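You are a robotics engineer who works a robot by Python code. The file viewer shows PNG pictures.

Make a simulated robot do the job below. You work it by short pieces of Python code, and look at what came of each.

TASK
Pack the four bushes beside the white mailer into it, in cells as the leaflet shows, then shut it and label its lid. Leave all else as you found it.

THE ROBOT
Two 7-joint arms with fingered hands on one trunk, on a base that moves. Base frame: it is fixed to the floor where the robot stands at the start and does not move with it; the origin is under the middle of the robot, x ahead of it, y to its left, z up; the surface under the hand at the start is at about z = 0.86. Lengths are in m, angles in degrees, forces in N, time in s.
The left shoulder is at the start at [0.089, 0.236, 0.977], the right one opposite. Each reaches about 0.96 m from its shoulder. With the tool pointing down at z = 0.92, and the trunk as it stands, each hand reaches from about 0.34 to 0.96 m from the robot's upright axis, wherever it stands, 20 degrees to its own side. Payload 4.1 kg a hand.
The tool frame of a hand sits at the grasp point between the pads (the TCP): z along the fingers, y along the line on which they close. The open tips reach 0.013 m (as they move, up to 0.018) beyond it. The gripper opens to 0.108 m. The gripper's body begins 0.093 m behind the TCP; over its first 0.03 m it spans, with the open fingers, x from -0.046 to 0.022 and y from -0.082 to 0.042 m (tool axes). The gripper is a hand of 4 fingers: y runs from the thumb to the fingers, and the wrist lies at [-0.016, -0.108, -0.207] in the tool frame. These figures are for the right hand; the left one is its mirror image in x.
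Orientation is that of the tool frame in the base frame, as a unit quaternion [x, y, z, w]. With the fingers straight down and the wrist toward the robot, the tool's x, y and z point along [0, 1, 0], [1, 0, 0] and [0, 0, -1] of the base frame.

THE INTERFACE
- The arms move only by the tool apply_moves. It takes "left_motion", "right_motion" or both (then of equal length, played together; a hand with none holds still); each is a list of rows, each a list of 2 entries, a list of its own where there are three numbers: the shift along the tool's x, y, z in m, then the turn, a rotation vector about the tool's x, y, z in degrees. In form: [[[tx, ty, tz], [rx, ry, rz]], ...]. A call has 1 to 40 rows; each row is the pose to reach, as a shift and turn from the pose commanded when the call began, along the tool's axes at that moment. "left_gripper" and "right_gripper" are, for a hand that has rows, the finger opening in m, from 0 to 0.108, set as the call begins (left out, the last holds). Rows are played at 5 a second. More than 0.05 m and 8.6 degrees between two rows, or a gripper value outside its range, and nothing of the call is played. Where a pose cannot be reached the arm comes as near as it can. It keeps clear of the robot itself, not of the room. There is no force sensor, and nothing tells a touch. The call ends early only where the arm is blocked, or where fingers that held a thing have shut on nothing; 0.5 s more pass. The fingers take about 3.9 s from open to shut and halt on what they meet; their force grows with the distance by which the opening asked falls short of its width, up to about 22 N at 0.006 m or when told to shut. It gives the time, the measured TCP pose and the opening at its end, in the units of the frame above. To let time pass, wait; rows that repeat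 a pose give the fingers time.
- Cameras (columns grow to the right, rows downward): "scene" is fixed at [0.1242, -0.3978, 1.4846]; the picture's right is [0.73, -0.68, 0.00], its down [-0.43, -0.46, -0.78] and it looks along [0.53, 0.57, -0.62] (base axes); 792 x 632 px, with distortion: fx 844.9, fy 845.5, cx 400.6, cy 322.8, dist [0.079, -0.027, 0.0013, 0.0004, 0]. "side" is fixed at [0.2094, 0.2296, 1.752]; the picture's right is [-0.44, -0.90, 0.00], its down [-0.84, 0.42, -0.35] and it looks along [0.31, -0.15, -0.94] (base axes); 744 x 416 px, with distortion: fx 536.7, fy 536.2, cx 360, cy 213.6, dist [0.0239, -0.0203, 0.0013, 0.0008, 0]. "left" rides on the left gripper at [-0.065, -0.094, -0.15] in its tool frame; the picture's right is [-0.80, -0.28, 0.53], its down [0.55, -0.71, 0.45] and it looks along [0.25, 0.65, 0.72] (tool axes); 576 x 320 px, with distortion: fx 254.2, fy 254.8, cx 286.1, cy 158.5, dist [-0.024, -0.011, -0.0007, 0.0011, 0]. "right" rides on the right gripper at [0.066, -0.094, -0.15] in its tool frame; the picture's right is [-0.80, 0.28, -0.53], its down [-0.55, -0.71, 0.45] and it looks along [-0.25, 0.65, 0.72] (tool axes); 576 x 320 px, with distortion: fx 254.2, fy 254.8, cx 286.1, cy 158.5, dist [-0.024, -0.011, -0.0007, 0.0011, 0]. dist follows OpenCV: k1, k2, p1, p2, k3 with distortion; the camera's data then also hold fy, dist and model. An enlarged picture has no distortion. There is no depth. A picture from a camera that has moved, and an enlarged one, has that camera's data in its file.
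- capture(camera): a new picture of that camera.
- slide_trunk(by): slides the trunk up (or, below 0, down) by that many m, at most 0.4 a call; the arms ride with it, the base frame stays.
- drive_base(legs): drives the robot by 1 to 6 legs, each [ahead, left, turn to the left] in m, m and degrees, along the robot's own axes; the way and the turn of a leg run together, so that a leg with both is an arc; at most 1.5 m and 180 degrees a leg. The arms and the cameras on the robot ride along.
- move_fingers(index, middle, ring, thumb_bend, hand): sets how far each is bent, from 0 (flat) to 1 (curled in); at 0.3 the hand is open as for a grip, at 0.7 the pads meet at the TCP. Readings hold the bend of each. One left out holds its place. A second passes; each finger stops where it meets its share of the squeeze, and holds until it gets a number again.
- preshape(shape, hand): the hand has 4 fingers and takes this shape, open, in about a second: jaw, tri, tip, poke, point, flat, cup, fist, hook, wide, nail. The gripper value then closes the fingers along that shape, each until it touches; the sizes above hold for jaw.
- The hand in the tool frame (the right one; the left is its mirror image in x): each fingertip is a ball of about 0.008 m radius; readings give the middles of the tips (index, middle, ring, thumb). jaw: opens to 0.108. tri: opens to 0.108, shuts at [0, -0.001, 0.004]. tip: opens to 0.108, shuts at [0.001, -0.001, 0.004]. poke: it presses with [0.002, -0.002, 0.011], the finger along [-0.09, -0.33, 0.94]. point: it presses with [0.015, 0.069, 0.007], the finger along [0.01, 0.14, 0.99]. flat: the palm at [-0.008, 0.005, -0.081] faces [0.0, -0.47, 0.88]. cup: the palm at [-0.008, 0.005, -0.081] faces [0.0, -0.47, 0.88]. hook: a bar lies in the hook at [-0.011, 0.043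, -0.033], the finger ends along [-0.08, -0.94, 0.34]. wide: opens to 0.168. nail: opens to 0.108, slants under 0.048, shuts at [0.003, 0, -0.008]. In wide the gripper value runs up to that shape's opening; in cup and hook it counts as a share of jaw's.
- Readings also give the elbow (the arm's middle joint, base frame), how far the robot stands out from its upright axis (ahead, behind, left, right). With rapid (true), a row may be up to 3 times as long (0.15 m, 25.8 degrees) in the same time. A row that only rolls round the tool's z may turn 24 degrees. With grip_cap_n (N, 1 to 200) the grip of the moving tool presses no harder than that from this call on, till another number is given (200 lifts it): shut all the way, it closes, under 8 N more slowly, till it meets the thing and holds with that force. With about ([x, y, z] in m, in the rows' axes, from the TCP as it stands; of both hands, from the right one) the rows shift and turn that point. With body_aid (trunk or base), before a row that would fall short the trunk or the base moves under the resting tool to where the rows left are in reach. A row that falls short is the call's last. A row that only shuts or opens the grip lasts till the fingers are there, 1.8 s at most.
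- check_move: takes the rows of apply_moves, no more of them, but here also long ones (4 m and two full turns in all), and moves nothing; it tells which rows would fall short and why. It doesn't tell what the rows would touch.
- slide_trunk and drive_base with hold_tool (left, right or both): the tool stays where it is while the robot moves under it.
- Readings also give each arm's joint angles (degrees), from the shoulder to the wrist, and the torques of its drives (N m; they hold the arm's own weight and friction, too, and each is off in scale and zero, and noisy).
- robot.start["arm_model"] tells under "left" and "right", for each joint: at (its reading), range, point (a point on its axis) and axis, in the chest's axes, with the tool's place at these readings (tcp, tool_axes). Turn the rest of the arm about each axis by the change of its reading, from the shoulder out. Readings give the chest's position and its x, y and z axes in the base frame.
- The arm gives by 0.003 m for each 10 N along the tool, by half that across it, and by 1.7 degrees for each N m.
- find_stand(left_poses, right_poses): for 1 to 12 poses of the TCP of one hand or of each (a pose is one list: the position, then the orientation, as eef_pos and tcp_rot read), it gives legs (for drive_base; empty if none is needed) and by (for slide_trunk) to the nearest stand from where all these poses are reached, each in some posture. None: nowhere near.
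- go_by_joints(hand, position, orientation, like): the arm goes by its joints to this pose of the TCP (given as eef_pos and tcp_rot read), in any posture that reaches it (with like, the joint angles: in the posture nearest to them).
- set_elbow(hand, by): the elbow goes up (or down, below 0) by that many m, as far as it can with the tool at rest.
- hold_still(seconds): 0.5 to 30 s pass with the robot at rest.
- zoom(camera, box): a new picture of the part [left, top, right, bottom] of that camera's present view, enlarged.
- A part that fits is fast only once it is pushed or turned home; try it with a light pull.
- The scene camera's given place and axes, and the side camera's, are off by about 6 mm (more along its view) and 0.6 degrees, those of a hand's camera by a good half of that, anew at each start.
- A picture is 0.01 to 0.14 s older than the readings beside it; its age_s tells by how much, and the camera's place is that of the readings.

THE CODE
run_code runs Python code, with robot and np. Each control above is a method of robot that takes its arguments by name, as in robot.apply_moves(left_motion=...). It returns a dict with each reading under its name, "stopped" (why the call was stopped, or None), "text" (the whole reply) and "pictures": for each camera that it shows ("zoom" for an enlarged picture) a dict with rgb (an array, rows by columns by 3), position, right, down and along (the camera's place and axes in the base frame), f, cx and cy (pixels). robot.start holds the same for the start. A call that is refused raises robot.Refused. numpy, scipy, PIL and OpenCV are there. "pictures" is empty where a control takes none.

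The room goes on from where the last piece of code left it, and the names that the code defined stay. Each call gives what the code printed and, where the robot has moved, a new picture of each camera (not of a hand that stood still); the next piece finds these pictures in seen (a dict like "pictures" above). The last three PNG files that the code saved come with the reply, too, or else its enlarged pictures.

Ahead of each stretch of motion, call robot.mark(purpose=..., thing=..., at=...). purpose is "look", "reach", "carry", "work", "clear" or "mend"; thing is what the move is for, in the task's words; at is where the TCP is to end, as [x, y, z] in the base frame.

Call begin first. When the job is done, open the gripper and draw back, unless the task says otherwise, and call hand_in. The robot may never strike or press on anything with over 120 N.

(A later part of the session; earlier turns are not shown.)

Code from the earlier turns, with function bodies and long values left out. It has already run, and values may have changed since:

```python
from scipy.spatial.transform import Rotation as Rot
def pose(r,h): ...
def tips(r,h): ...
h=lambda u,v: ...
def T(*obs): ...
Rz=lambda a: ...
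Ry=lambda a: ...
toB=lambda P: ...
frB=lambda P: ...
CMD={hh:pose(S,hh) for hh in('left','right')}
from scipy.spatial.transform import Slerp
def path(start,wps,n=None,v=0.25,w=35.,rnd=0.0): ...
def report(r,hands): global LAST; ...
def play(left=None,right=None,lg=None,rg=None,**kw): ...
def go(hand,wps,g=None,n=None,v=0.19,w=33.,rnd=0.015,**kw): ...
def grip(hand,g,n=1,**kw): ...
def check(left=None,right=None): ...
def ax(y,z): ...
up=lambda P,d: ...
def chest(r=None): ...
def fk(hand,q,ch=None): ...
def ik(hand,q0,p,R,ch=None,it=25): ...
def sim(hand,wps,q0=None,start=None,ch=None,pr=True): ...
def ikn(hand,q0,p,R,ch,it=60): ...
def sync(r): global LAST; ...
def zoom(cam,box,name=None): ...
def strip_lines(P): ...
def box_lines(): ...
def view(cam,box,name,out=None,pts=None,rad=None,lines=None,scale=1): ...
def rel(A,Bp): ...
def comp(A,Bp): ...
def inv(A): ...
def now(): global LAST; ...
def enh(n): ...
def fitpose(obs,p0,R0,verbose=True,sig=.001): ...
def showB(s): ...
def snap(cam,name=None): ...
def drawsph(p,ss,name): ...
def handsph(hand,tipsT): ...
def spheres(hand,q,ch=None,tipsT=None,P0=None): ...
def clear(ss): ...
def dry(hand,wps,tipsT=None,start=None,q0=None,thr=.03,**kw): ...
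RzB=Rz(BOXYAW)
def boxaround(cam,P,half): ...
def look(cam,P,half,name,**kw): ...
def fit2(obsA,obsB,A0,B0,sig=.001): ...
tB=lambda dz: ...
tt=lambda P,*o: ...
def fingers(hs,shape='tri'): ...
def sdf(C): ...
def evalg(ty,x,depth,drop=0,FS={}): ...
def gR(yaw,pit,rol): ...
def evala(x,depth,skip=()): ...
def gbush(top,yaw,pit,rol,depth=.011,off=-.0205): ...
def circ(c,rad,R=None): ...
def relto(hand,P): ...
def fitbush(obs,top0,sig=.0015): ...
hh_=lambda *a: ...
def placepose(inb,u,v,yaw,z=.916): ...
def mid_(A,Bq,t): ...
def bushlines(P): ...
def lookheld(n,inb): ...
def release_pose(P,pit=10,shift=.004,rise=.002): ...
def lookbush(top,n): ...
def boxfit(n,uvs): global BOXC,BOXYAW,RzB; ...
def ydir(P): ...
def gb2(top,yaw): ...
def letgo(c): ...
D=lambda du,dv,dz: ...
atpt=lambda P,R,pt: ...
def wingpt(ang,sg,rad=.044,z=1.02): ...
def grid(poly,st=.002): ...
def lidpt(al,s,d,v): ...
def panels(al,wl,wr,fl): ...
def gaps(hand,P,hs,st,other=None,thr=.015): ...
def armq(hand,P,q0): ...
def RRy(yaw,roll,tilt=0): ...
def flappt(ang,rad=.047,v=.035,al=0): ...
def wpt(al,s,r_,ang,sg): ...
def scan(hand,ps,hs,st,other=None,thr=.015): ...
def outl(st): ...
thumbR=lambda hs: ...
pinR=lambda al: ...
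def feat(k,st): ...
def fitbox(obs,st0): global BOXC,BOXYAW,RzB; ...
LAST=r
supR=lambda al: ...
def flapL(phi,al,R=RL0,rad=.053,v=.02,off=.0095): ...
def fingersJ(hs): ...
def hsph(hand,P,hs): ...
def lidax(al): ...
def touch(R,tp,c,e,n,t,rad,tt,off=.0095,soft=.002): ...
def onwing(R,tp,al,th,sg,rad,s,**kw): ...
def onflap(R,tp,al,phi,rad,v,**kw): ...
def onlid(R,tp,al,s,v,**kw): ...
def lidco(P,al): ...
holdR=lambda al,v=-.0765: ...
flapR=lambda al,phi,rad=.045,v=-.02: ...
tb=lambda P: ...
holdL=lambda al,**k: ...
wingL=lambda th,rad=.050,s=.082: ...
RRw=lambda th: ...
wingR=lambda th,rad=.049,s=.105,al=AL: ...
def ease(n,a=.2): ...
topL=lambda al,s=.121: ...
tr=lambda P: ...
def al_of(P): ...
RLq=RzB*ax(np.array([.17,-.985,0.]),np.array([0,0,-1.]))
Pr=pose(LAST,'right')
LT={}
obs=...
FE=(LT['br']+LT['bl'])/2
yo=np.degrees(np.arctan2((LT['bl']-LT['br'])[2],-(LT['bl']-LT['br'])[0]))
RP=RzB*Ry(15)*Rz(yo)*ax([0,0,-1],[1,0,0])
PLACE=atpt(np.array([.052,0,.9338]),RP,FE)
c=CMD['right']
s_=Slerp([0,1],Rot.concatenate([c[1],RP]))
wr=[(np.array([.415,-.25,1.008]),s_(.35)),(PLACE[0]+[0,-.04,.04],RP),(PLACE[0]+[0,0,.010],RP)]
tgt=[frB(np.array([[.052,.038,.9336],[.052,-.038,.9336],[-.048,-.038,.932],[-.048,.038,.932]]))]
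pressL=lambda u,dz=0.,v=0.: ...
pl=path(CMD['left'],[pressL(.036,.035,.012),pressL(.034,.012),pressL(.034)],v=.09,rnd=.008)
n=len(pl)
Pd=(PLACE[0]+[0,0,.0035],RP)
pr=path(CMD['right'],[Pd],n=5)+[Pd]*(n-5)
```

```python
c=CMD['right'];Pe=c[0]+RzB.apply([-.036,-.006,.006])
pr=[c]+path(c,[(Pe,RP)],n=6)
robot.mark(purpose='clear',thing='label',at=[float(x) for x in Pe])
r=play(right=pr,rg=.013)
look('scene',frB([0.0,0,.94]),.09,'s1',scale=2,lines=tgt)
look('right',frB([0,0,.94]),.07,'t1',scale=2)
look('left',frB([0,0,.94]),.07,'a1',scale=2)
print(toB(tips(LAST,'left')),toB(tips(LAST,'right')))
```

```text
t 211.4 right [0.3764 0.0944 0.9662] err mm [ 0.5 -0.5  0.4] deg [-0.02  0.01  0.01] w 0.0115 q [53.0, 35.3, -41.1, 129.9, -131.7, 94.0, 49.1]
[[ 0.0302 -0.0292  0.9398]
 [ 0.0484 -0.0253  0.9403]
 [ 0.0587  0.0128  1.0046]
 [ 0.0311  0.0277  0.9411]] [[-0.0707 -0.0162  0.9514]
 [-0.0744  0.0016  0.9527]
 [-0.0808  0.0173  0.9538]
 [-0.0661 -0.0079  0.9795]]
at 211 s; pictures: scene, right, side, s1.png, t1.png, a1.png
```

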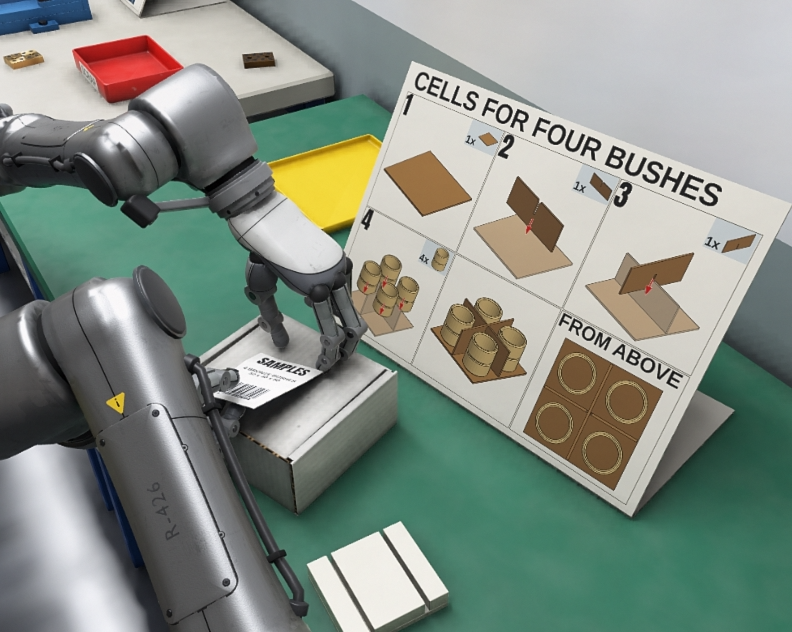

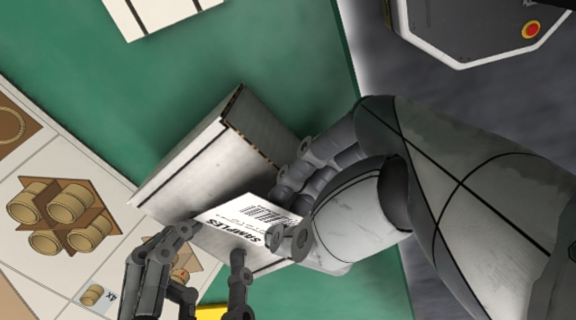

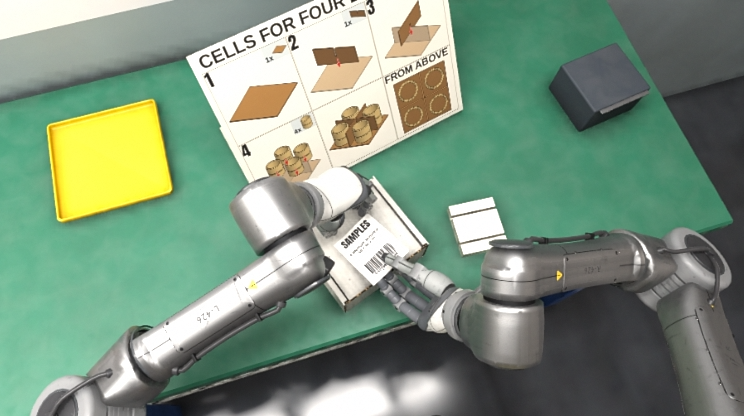

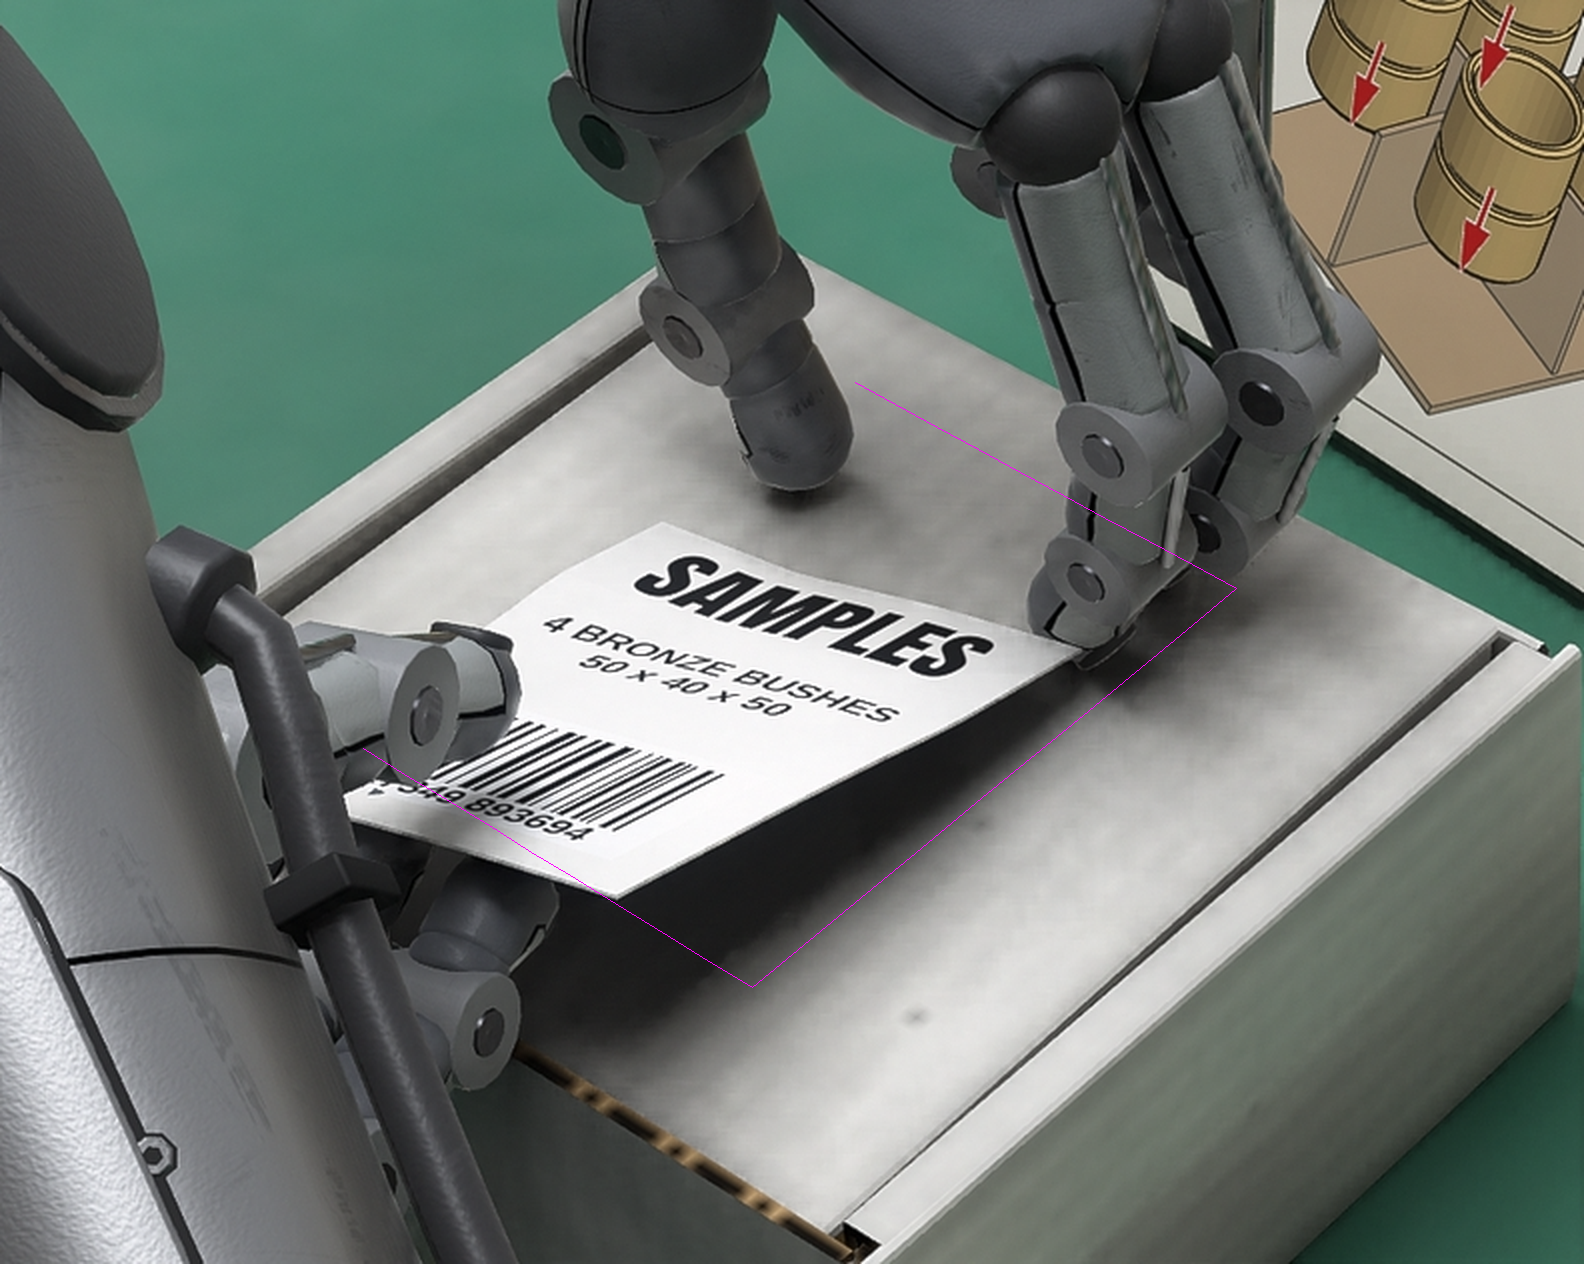

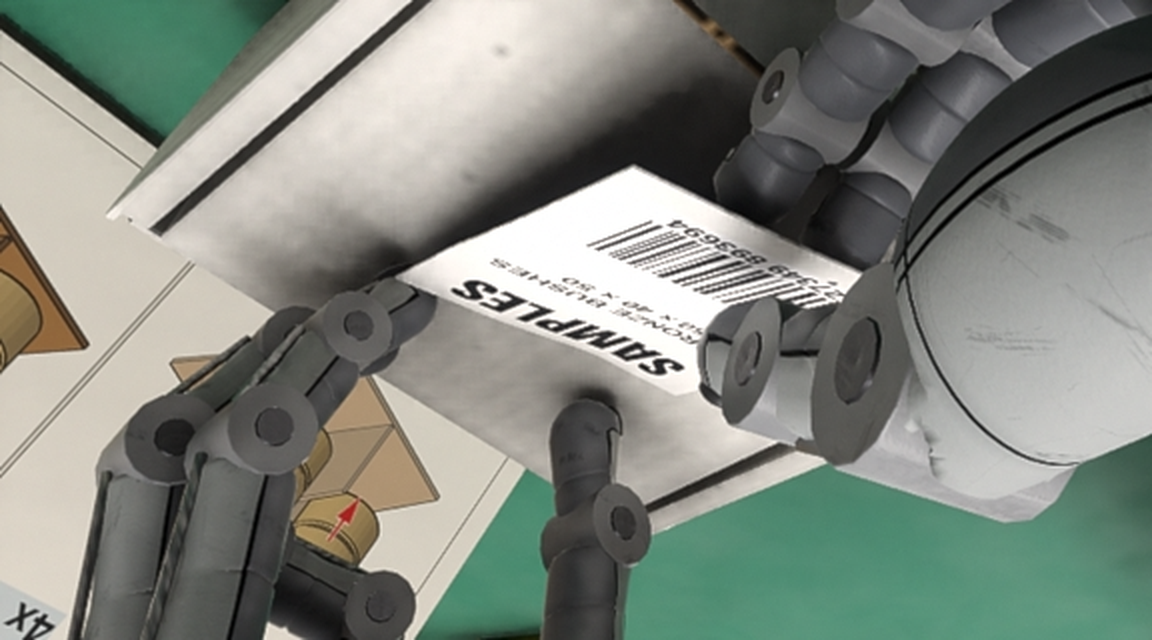

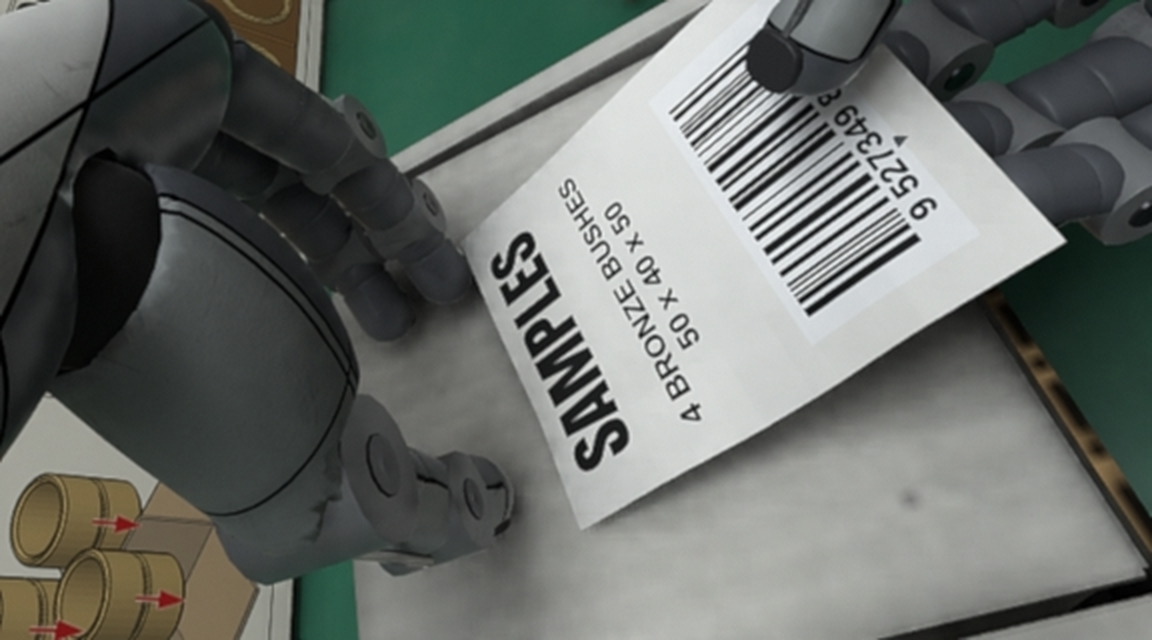

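```python
for k,o in {'bl':(('s1',h(663,521)),('t1',h(680,394)),('a1',h(582,528))),'br':(('s1',h(1080,649)),('t1',h(397,277)),('a1',h(463,242))),'fr':(('s1',h(617,898)),('t1',h(633,165)))}.items():
    p,e=T(*o);print(k,toB(p),e)
look('side',frB([-0.04,0,.95]),.07,'t2',scale=2)
look('right',frB([-0.07,0,.958]),.028,'r2',scale=2)
look('scene',frB([-0.07,0,.958]),.04,'s2')
```

```text
bl [0.0129 0.0408 0.9315] [0.0007 0.0011 0.0005]
br [ 0.0232 -0.0337  0.9403] [0.0003 0.0004 0.0002]
fr [-0.0733 -0.0441  0.973 ] [0.0005 0.0005]
at 211 s; pictures: t2.png, r2.png, s2.png
```

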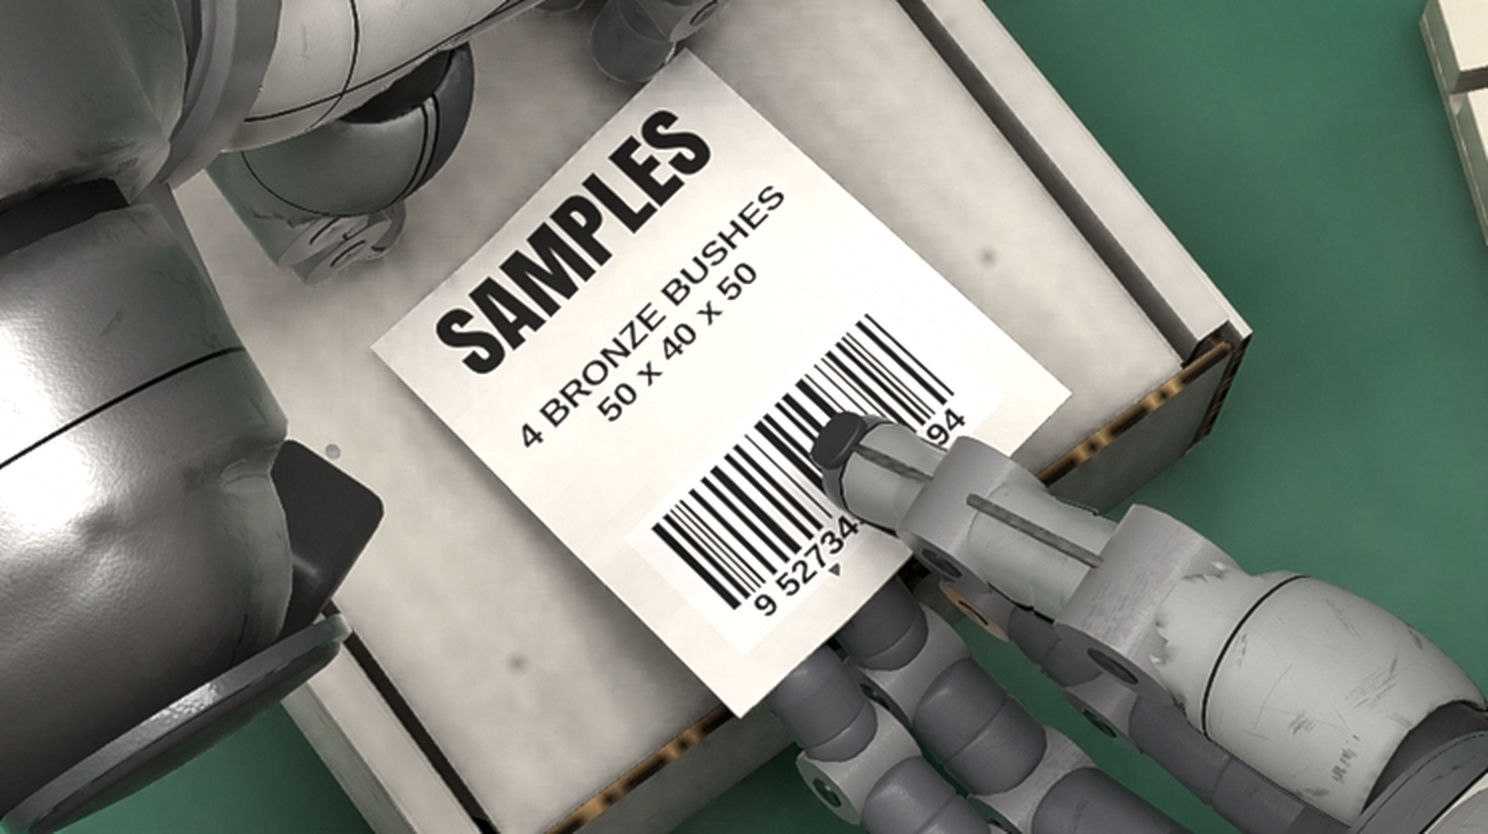

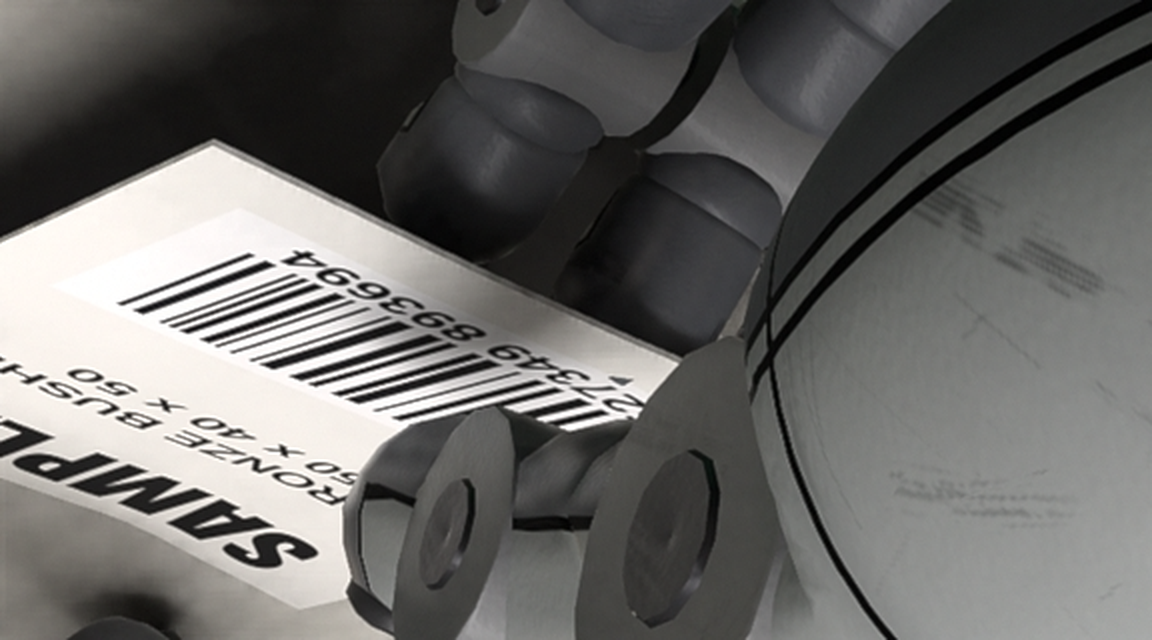

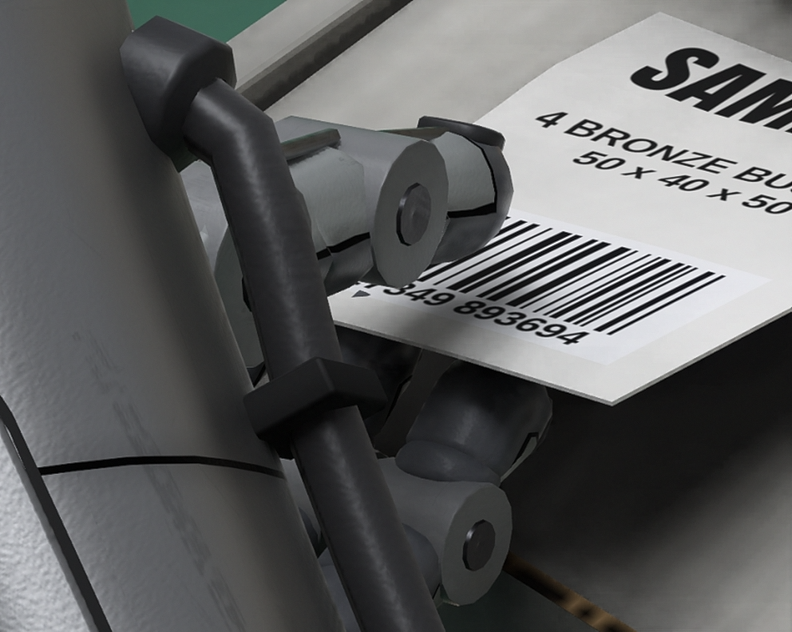

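```python
LP={}
for k,o in {'bl':(('s1',h(663,521)),('t2',h(370,348)),('a1',h(582,528))),'br':(('s1',h(1080,649)),('t2',h(686,49)),('a1',h(463,242))),'fr':(('s1',h(617,898)),('t2',h(1072,393)),('t1',h(633,165))),'fl':(('a1',h(1067,240)),('t2',h(738,717))),'spot':(('a1',h(901,139)),('t2',h(836,570)),('s1',h(376,791))),
 'bar_nr':(('s1',h(615,830)),('t2',h(951,395))),'bar_fr':(('s1',h(723,772)),('t2',h(873,314)),('a1',h(669,110))),'bar_nl':(('a1',h(921,241)),('t2',h(730,609))),'bar_fl':(('a1',h(812,316)),('t2',h(651,526)))}.items():
    p,e=T(*o);LP[k]=toB(p);print(k,LP[k],e)
X=np.array(list(LP.values()));co=np.linalg.lstsq(np.c_[X[:,:2],np.ones(len(X))],X[:,2],rcond=None)[0];print(co,((X[:,2]-np.c_[X[:,:2],np.ones(len(X))]@co)*1000).round(1))
tp=toB(tips(LAST,'right'));print(((np.c_[tp[:,:2],np.ones(4)]@co-tp[:,2])/np.sqrt(1+co[0]**2+co[1]**2)*1000).round(1),np.linalg.norm(tp-LP['spot'],axis=1))
```

```text
bl [0.0135 0.0407 0.9309] [0.0001 0.0004 0.0004]
br [ 0.0232 -0.0338  0.9401] [0.     0.0001 0.0001]
fr [-0.0716 -0.0425  0.9708] [0.0005 0.0002 0.0006]
fl [-0.081   0.0326  0.9599] [0.0002 0.0002]
spot [-0.0706  0.0052  0.9601] [0.0004 0.0003 0.0003]
bar_nr [-0.0588 -0.0277  0.9636] [0. 0.]
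bar_fr [-0.0382 -0.0266  0.9577] [0.0003 0.0007 0.0007]
bar_nl [-0.0651  0.0224  0.9567] [0.0001 0.0001]
bar_fl [-0.0446  0.0235  0.9484] [0.0003 0.0003]
[-0.2944 -0.1812  0.9413] [ 1.  -0.5  0.8  0.8 -1.  -0.   0.4  0.3 -1.8]
[ 12.8   9.6   7.6 -16.4] [0.0231 0.009  0.017  0.0239]
at 211 s; pictures: none, as the robot has not moved
```

```python
c=CMD['right'];Pm=pose(LAST,'right');spT=Pm[1].inv().apply(frB(LP['spot'])-Pm[0])
R2=Rz(-7.2)*c[1]
E2=atpt(np.array([-.036,.0097,.9535]),R2,spT)
print(toB(E2[0]),gaps('right',E2,.0145,(91.7,89,89,89),thr=.03));sim('right',[E2])
s_=Slerp([0,1],Rot.concatenate([c[1],R2]))
wr=[atpt(LP['spot']+[.002,0,.008],s_(.1),spT),atpt(np.array([-.036,.0097,.968]),R2,spT),E2]
pr=[c]*2+path(c,wr,n=9,rnd=.004)
pl=path(CMD['left'],[pressL(.036,.022),pressL(.018,.026)],n=5,rnd=.004);pl+=[pl[-1]]*6
robot.mark(purpose='mend',thing='label',at=[float(x) for x in E2[0]])
r=play(left=pl,right=pr)
look('scene',frB([0.0,0,.94]),.09,'s1',scale=2,lines=tgt)
look('right',frB([0,0,.94]),.07,'t1',scale=2)
look('left',frB([0,0,.94]),.07,'a1',scale=2,lines=tgt)
print(toB(tips(LAST,'left')),toB(tips(LAST,'right')),LAST['left_joint torques'])
```

```text
[-0.0396 -0.0041  0.9596] {'lid': (5.6, 'idx0'), 'flap': (5.7, 'idx7'), 'wallF': (2.9, 'idx8')}
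right [0.408 0.105 0.96 ] [  55.   30.  -43.  124. -138.   96.   53.] err 0.0 elbow [ 0.19 -0.24  0.99] wrist [0.24 0.07 1.12]
t 214.1 left [0.4642 0.1196 0.9696] err mm [0.  1.5 1.2] deg [ 0.17 -0.32  0.09] w 0.0401 q [59.1, 43.6, -45.1, 119.5, 67.6, -76.2, 19.9]
t 214.1 right [0.4087 0.1021 0.9635] err mm [ 0.7 -2.5  3.9] deg [0.23 0.38 0.21] w 0.0104 q [55.3, 30.8, -42.7, 124.2, -136.3, 96.5, 53.4]
[[ 0.0144 -0.0278  0.9653]
 [ 0.0327 -0.0239  0.9658]
 [ 0.0429  0.0141  1.0303]
 [ 0.0153  0.0292  0.9667]] [[-0.0386 -0.014   0.9487]
 [-0.0407  0.0039  0.9572]
 [-0.0453  0.0205  0.9514]
 [-0.0328 -0.0065  0.9768]] [19.1, 5.72, 10.79, 1.63, -1.29, 0.63, 0.07]
at 214 s; pictures: scene, right, left, side, s1.png, t1.png, a1.png
```

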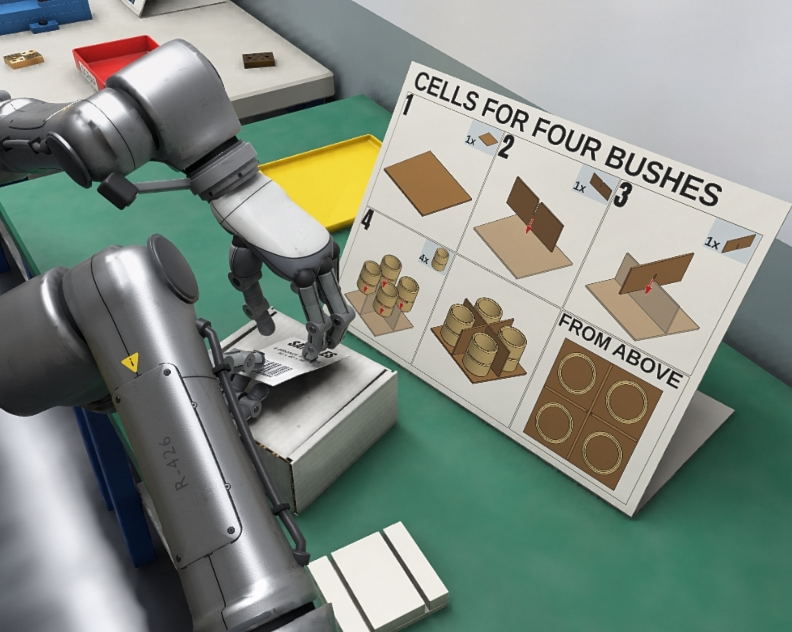

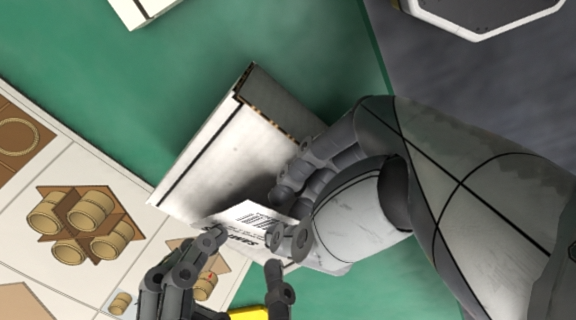

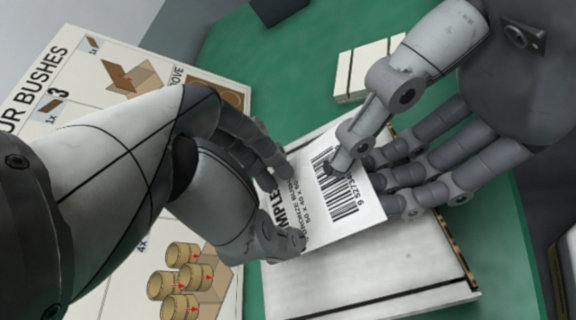

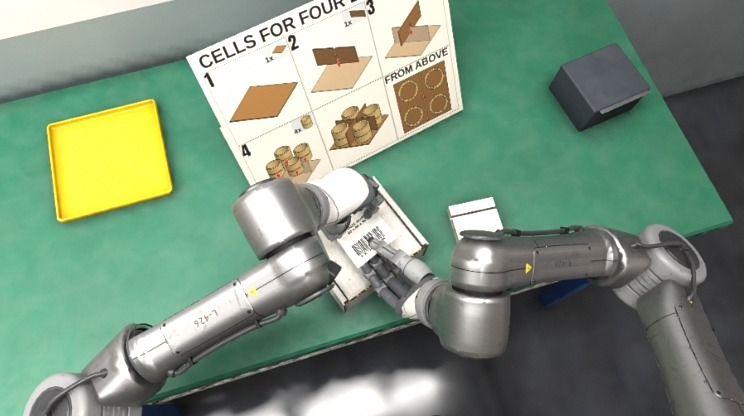

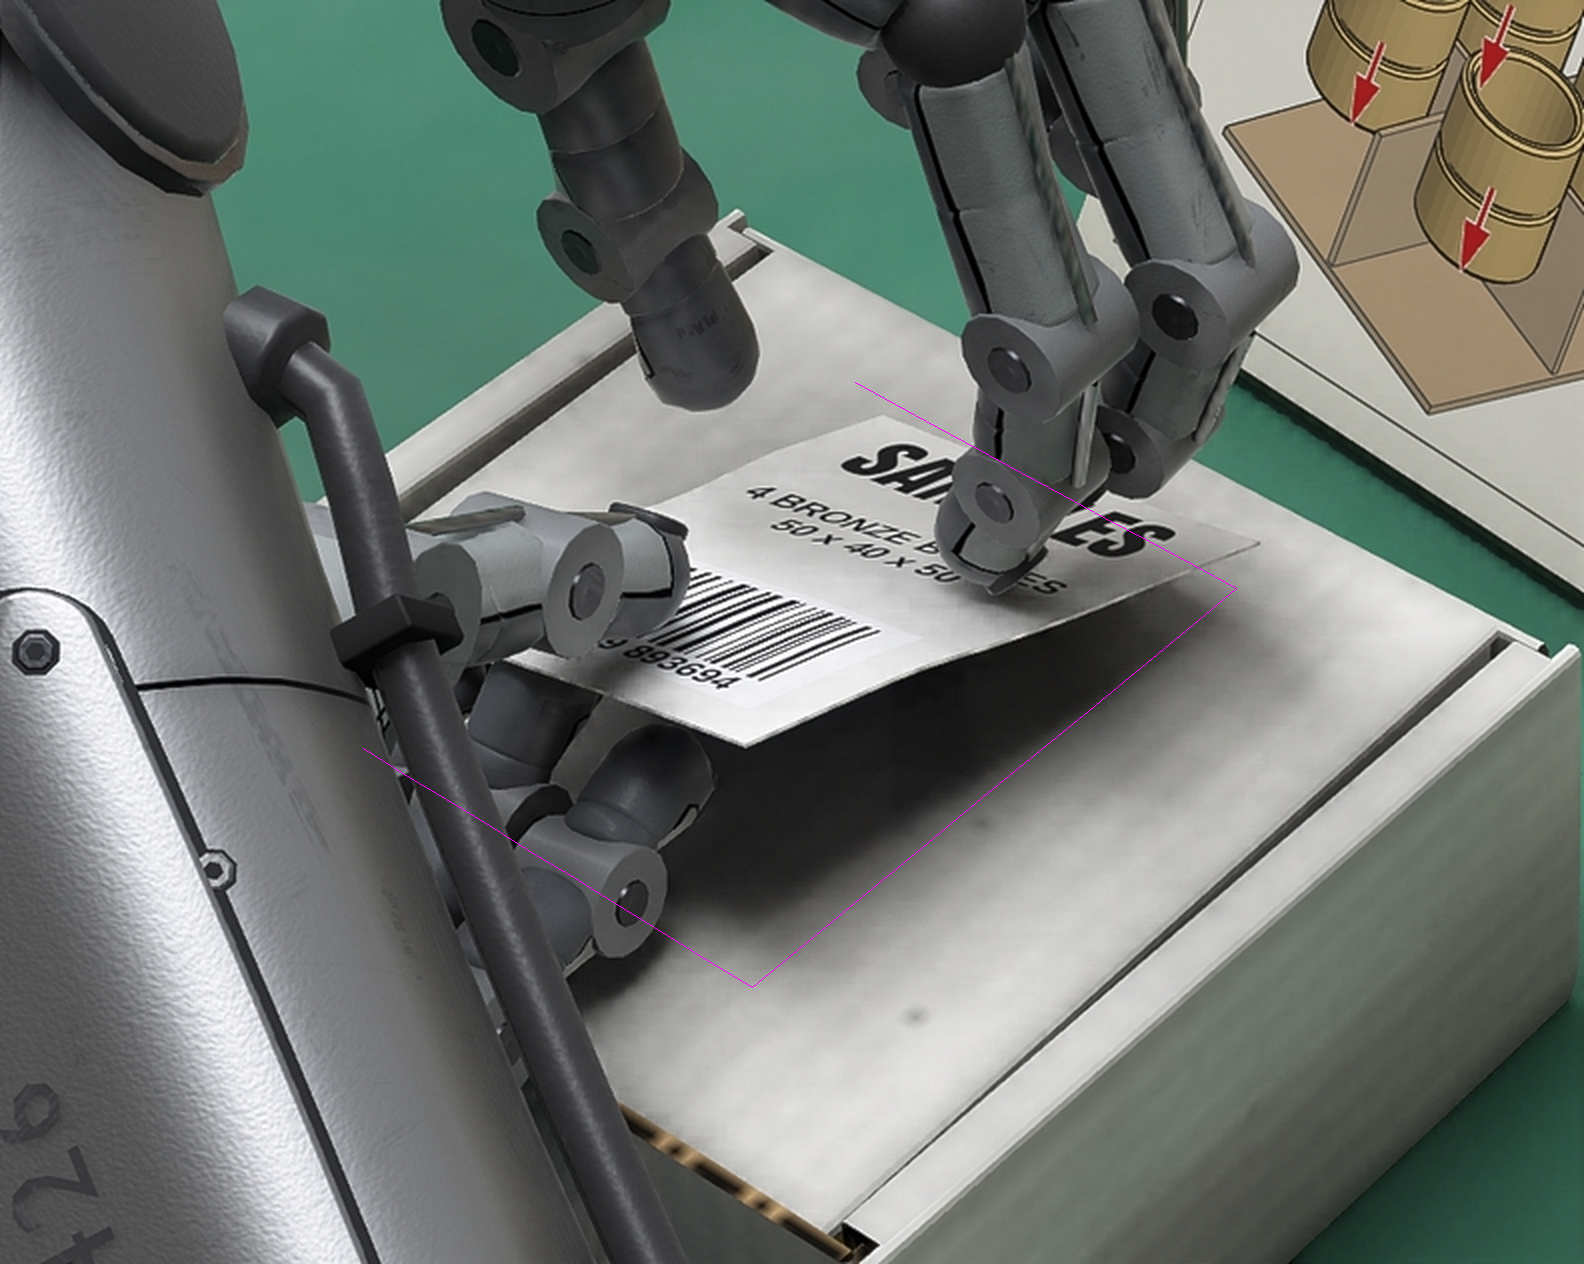

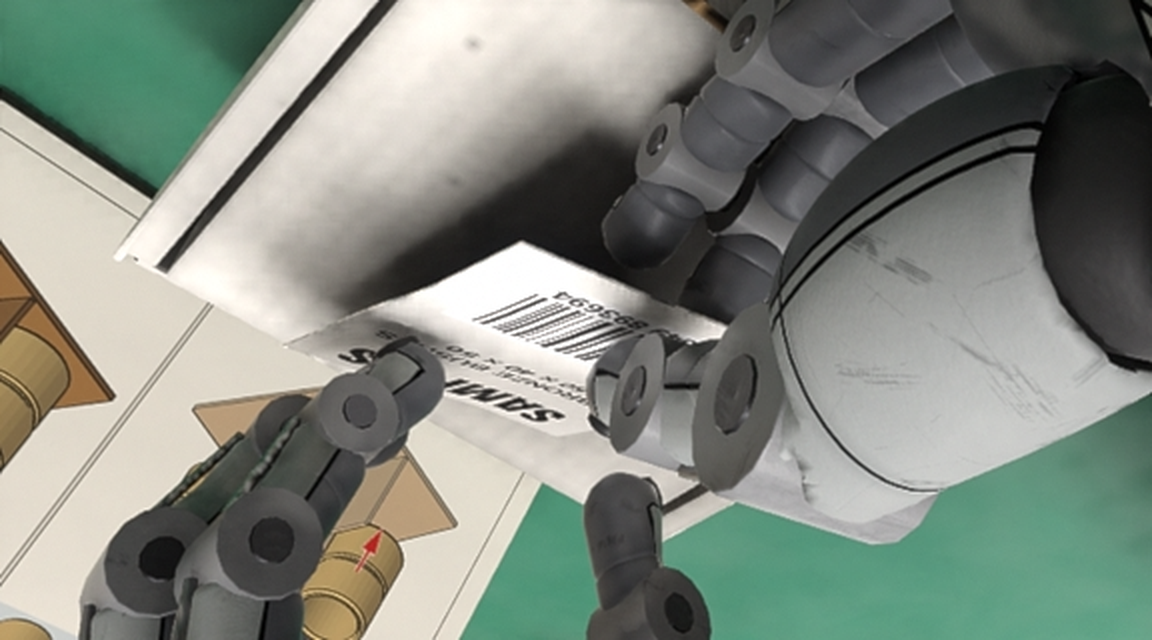

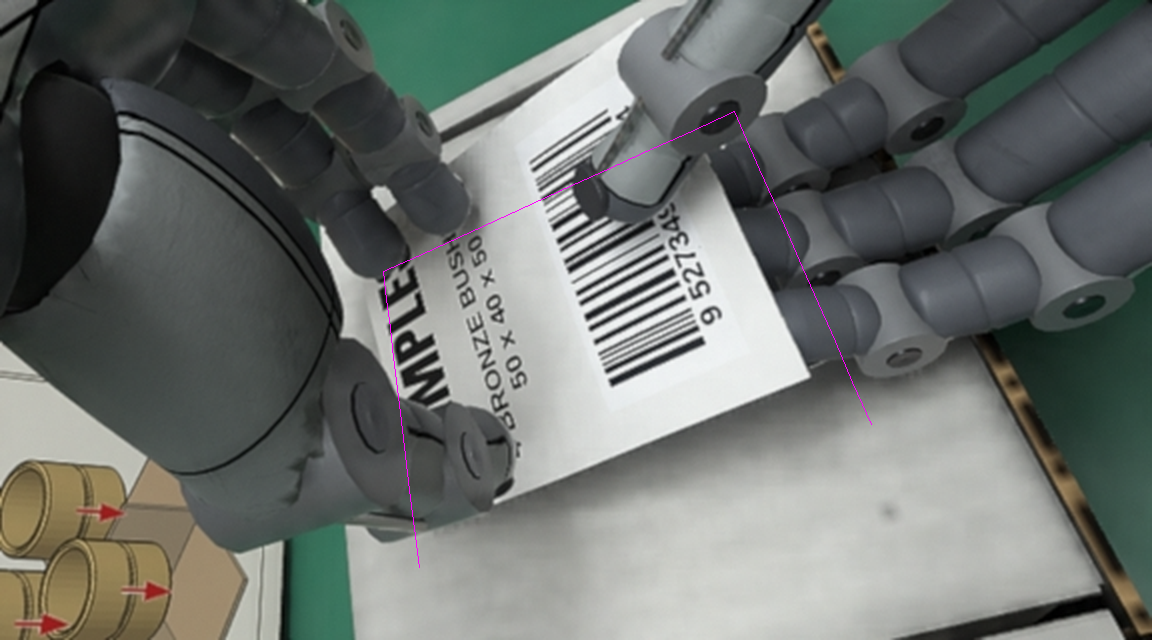

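```python
for k,o in {'bl':(('s1',h(883,414)),('t1',h(560,436))),'br':(('s1',h(1260,543)),('t1',h(284,345))),'fr':(('s1',h(745,746)),('t1',h(522,240)))}.items():
    p,e=T(*o);LP[k]=toB(p);print(k,LP[k],e)
vc=(LP['bl'][1]+LP['br'][1])/2;assert abs(vc)<.012
pl=path(CMD['left'],[pressL(.019,-.0055,vc-.001)],n=7)
c=CMD['right'];Pd=(c[0]+[0,0,.003],c[1]);pr=path(c,[Pd],n=3)+[Pd]*4
robot.mark(purpose='work',thing='label',at=[float(x) for x in pl[-1][0]])
r=play(left=pl,right=pr)
look('scene',frB([0.0,0,.94]),.09,'s1',scale=2,lines=tgt)
look('right',frB([0,0,.94]),.07,'t1',scale=2)
look('left',frB([0,0,.94]),.07,'a1',scale=2,lines=tgt)
print(toB(tips(LAST,'left')),toB(tips(LAST,'right')),LAST['left_joint torques'])
```

```text
bl [0.0517 0.0323 0.9306] [0. 0.]
br [ 0.0502 -0.0446  0.9469] [0.0002 0.0002]
fr [-0.0473 -0.0419  0.9782] [0.0001 0.0001]
t 216.0 left [0.4663 0.1114 0.9444] err mm [-0.1  0.2  7.5] deg [ 0.42 -0.39  0.09] w 0.041 q [57.5, 42.0, -47.0, 117.8, 64.6, -74.6, 19.0]
t 216.0 right [0.41   0.1031 0.9675] err mm [ 2.  -1.5  4.9] deg [0.13 0.37 0.34] w 0.0126 q [55.7, 30.8, -42.4, 123.8, -136.0, 96.6, 53.2]
[[ 0.0153 -0.0348  0.9404]
 [ 0.0339 -0.0318  0.9401]
 [ 0.0435  0.0054  1.0052]
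 [ 0.0156  0.0214  0.9408]] [[-0.0361 -0.0142  0.9507]
 [-0.0394  0.005   0.9541]
 [-0.0439  0.0222  0.9541]
 [-0.0314 -0.0057  0.9808]] [14.58, 5.98, 5.57, 0.42, -0.62, -0.24, -0.09]
at 216 s; pictures: scene, right, left, side, s1.png, t1.png, a1.png
```

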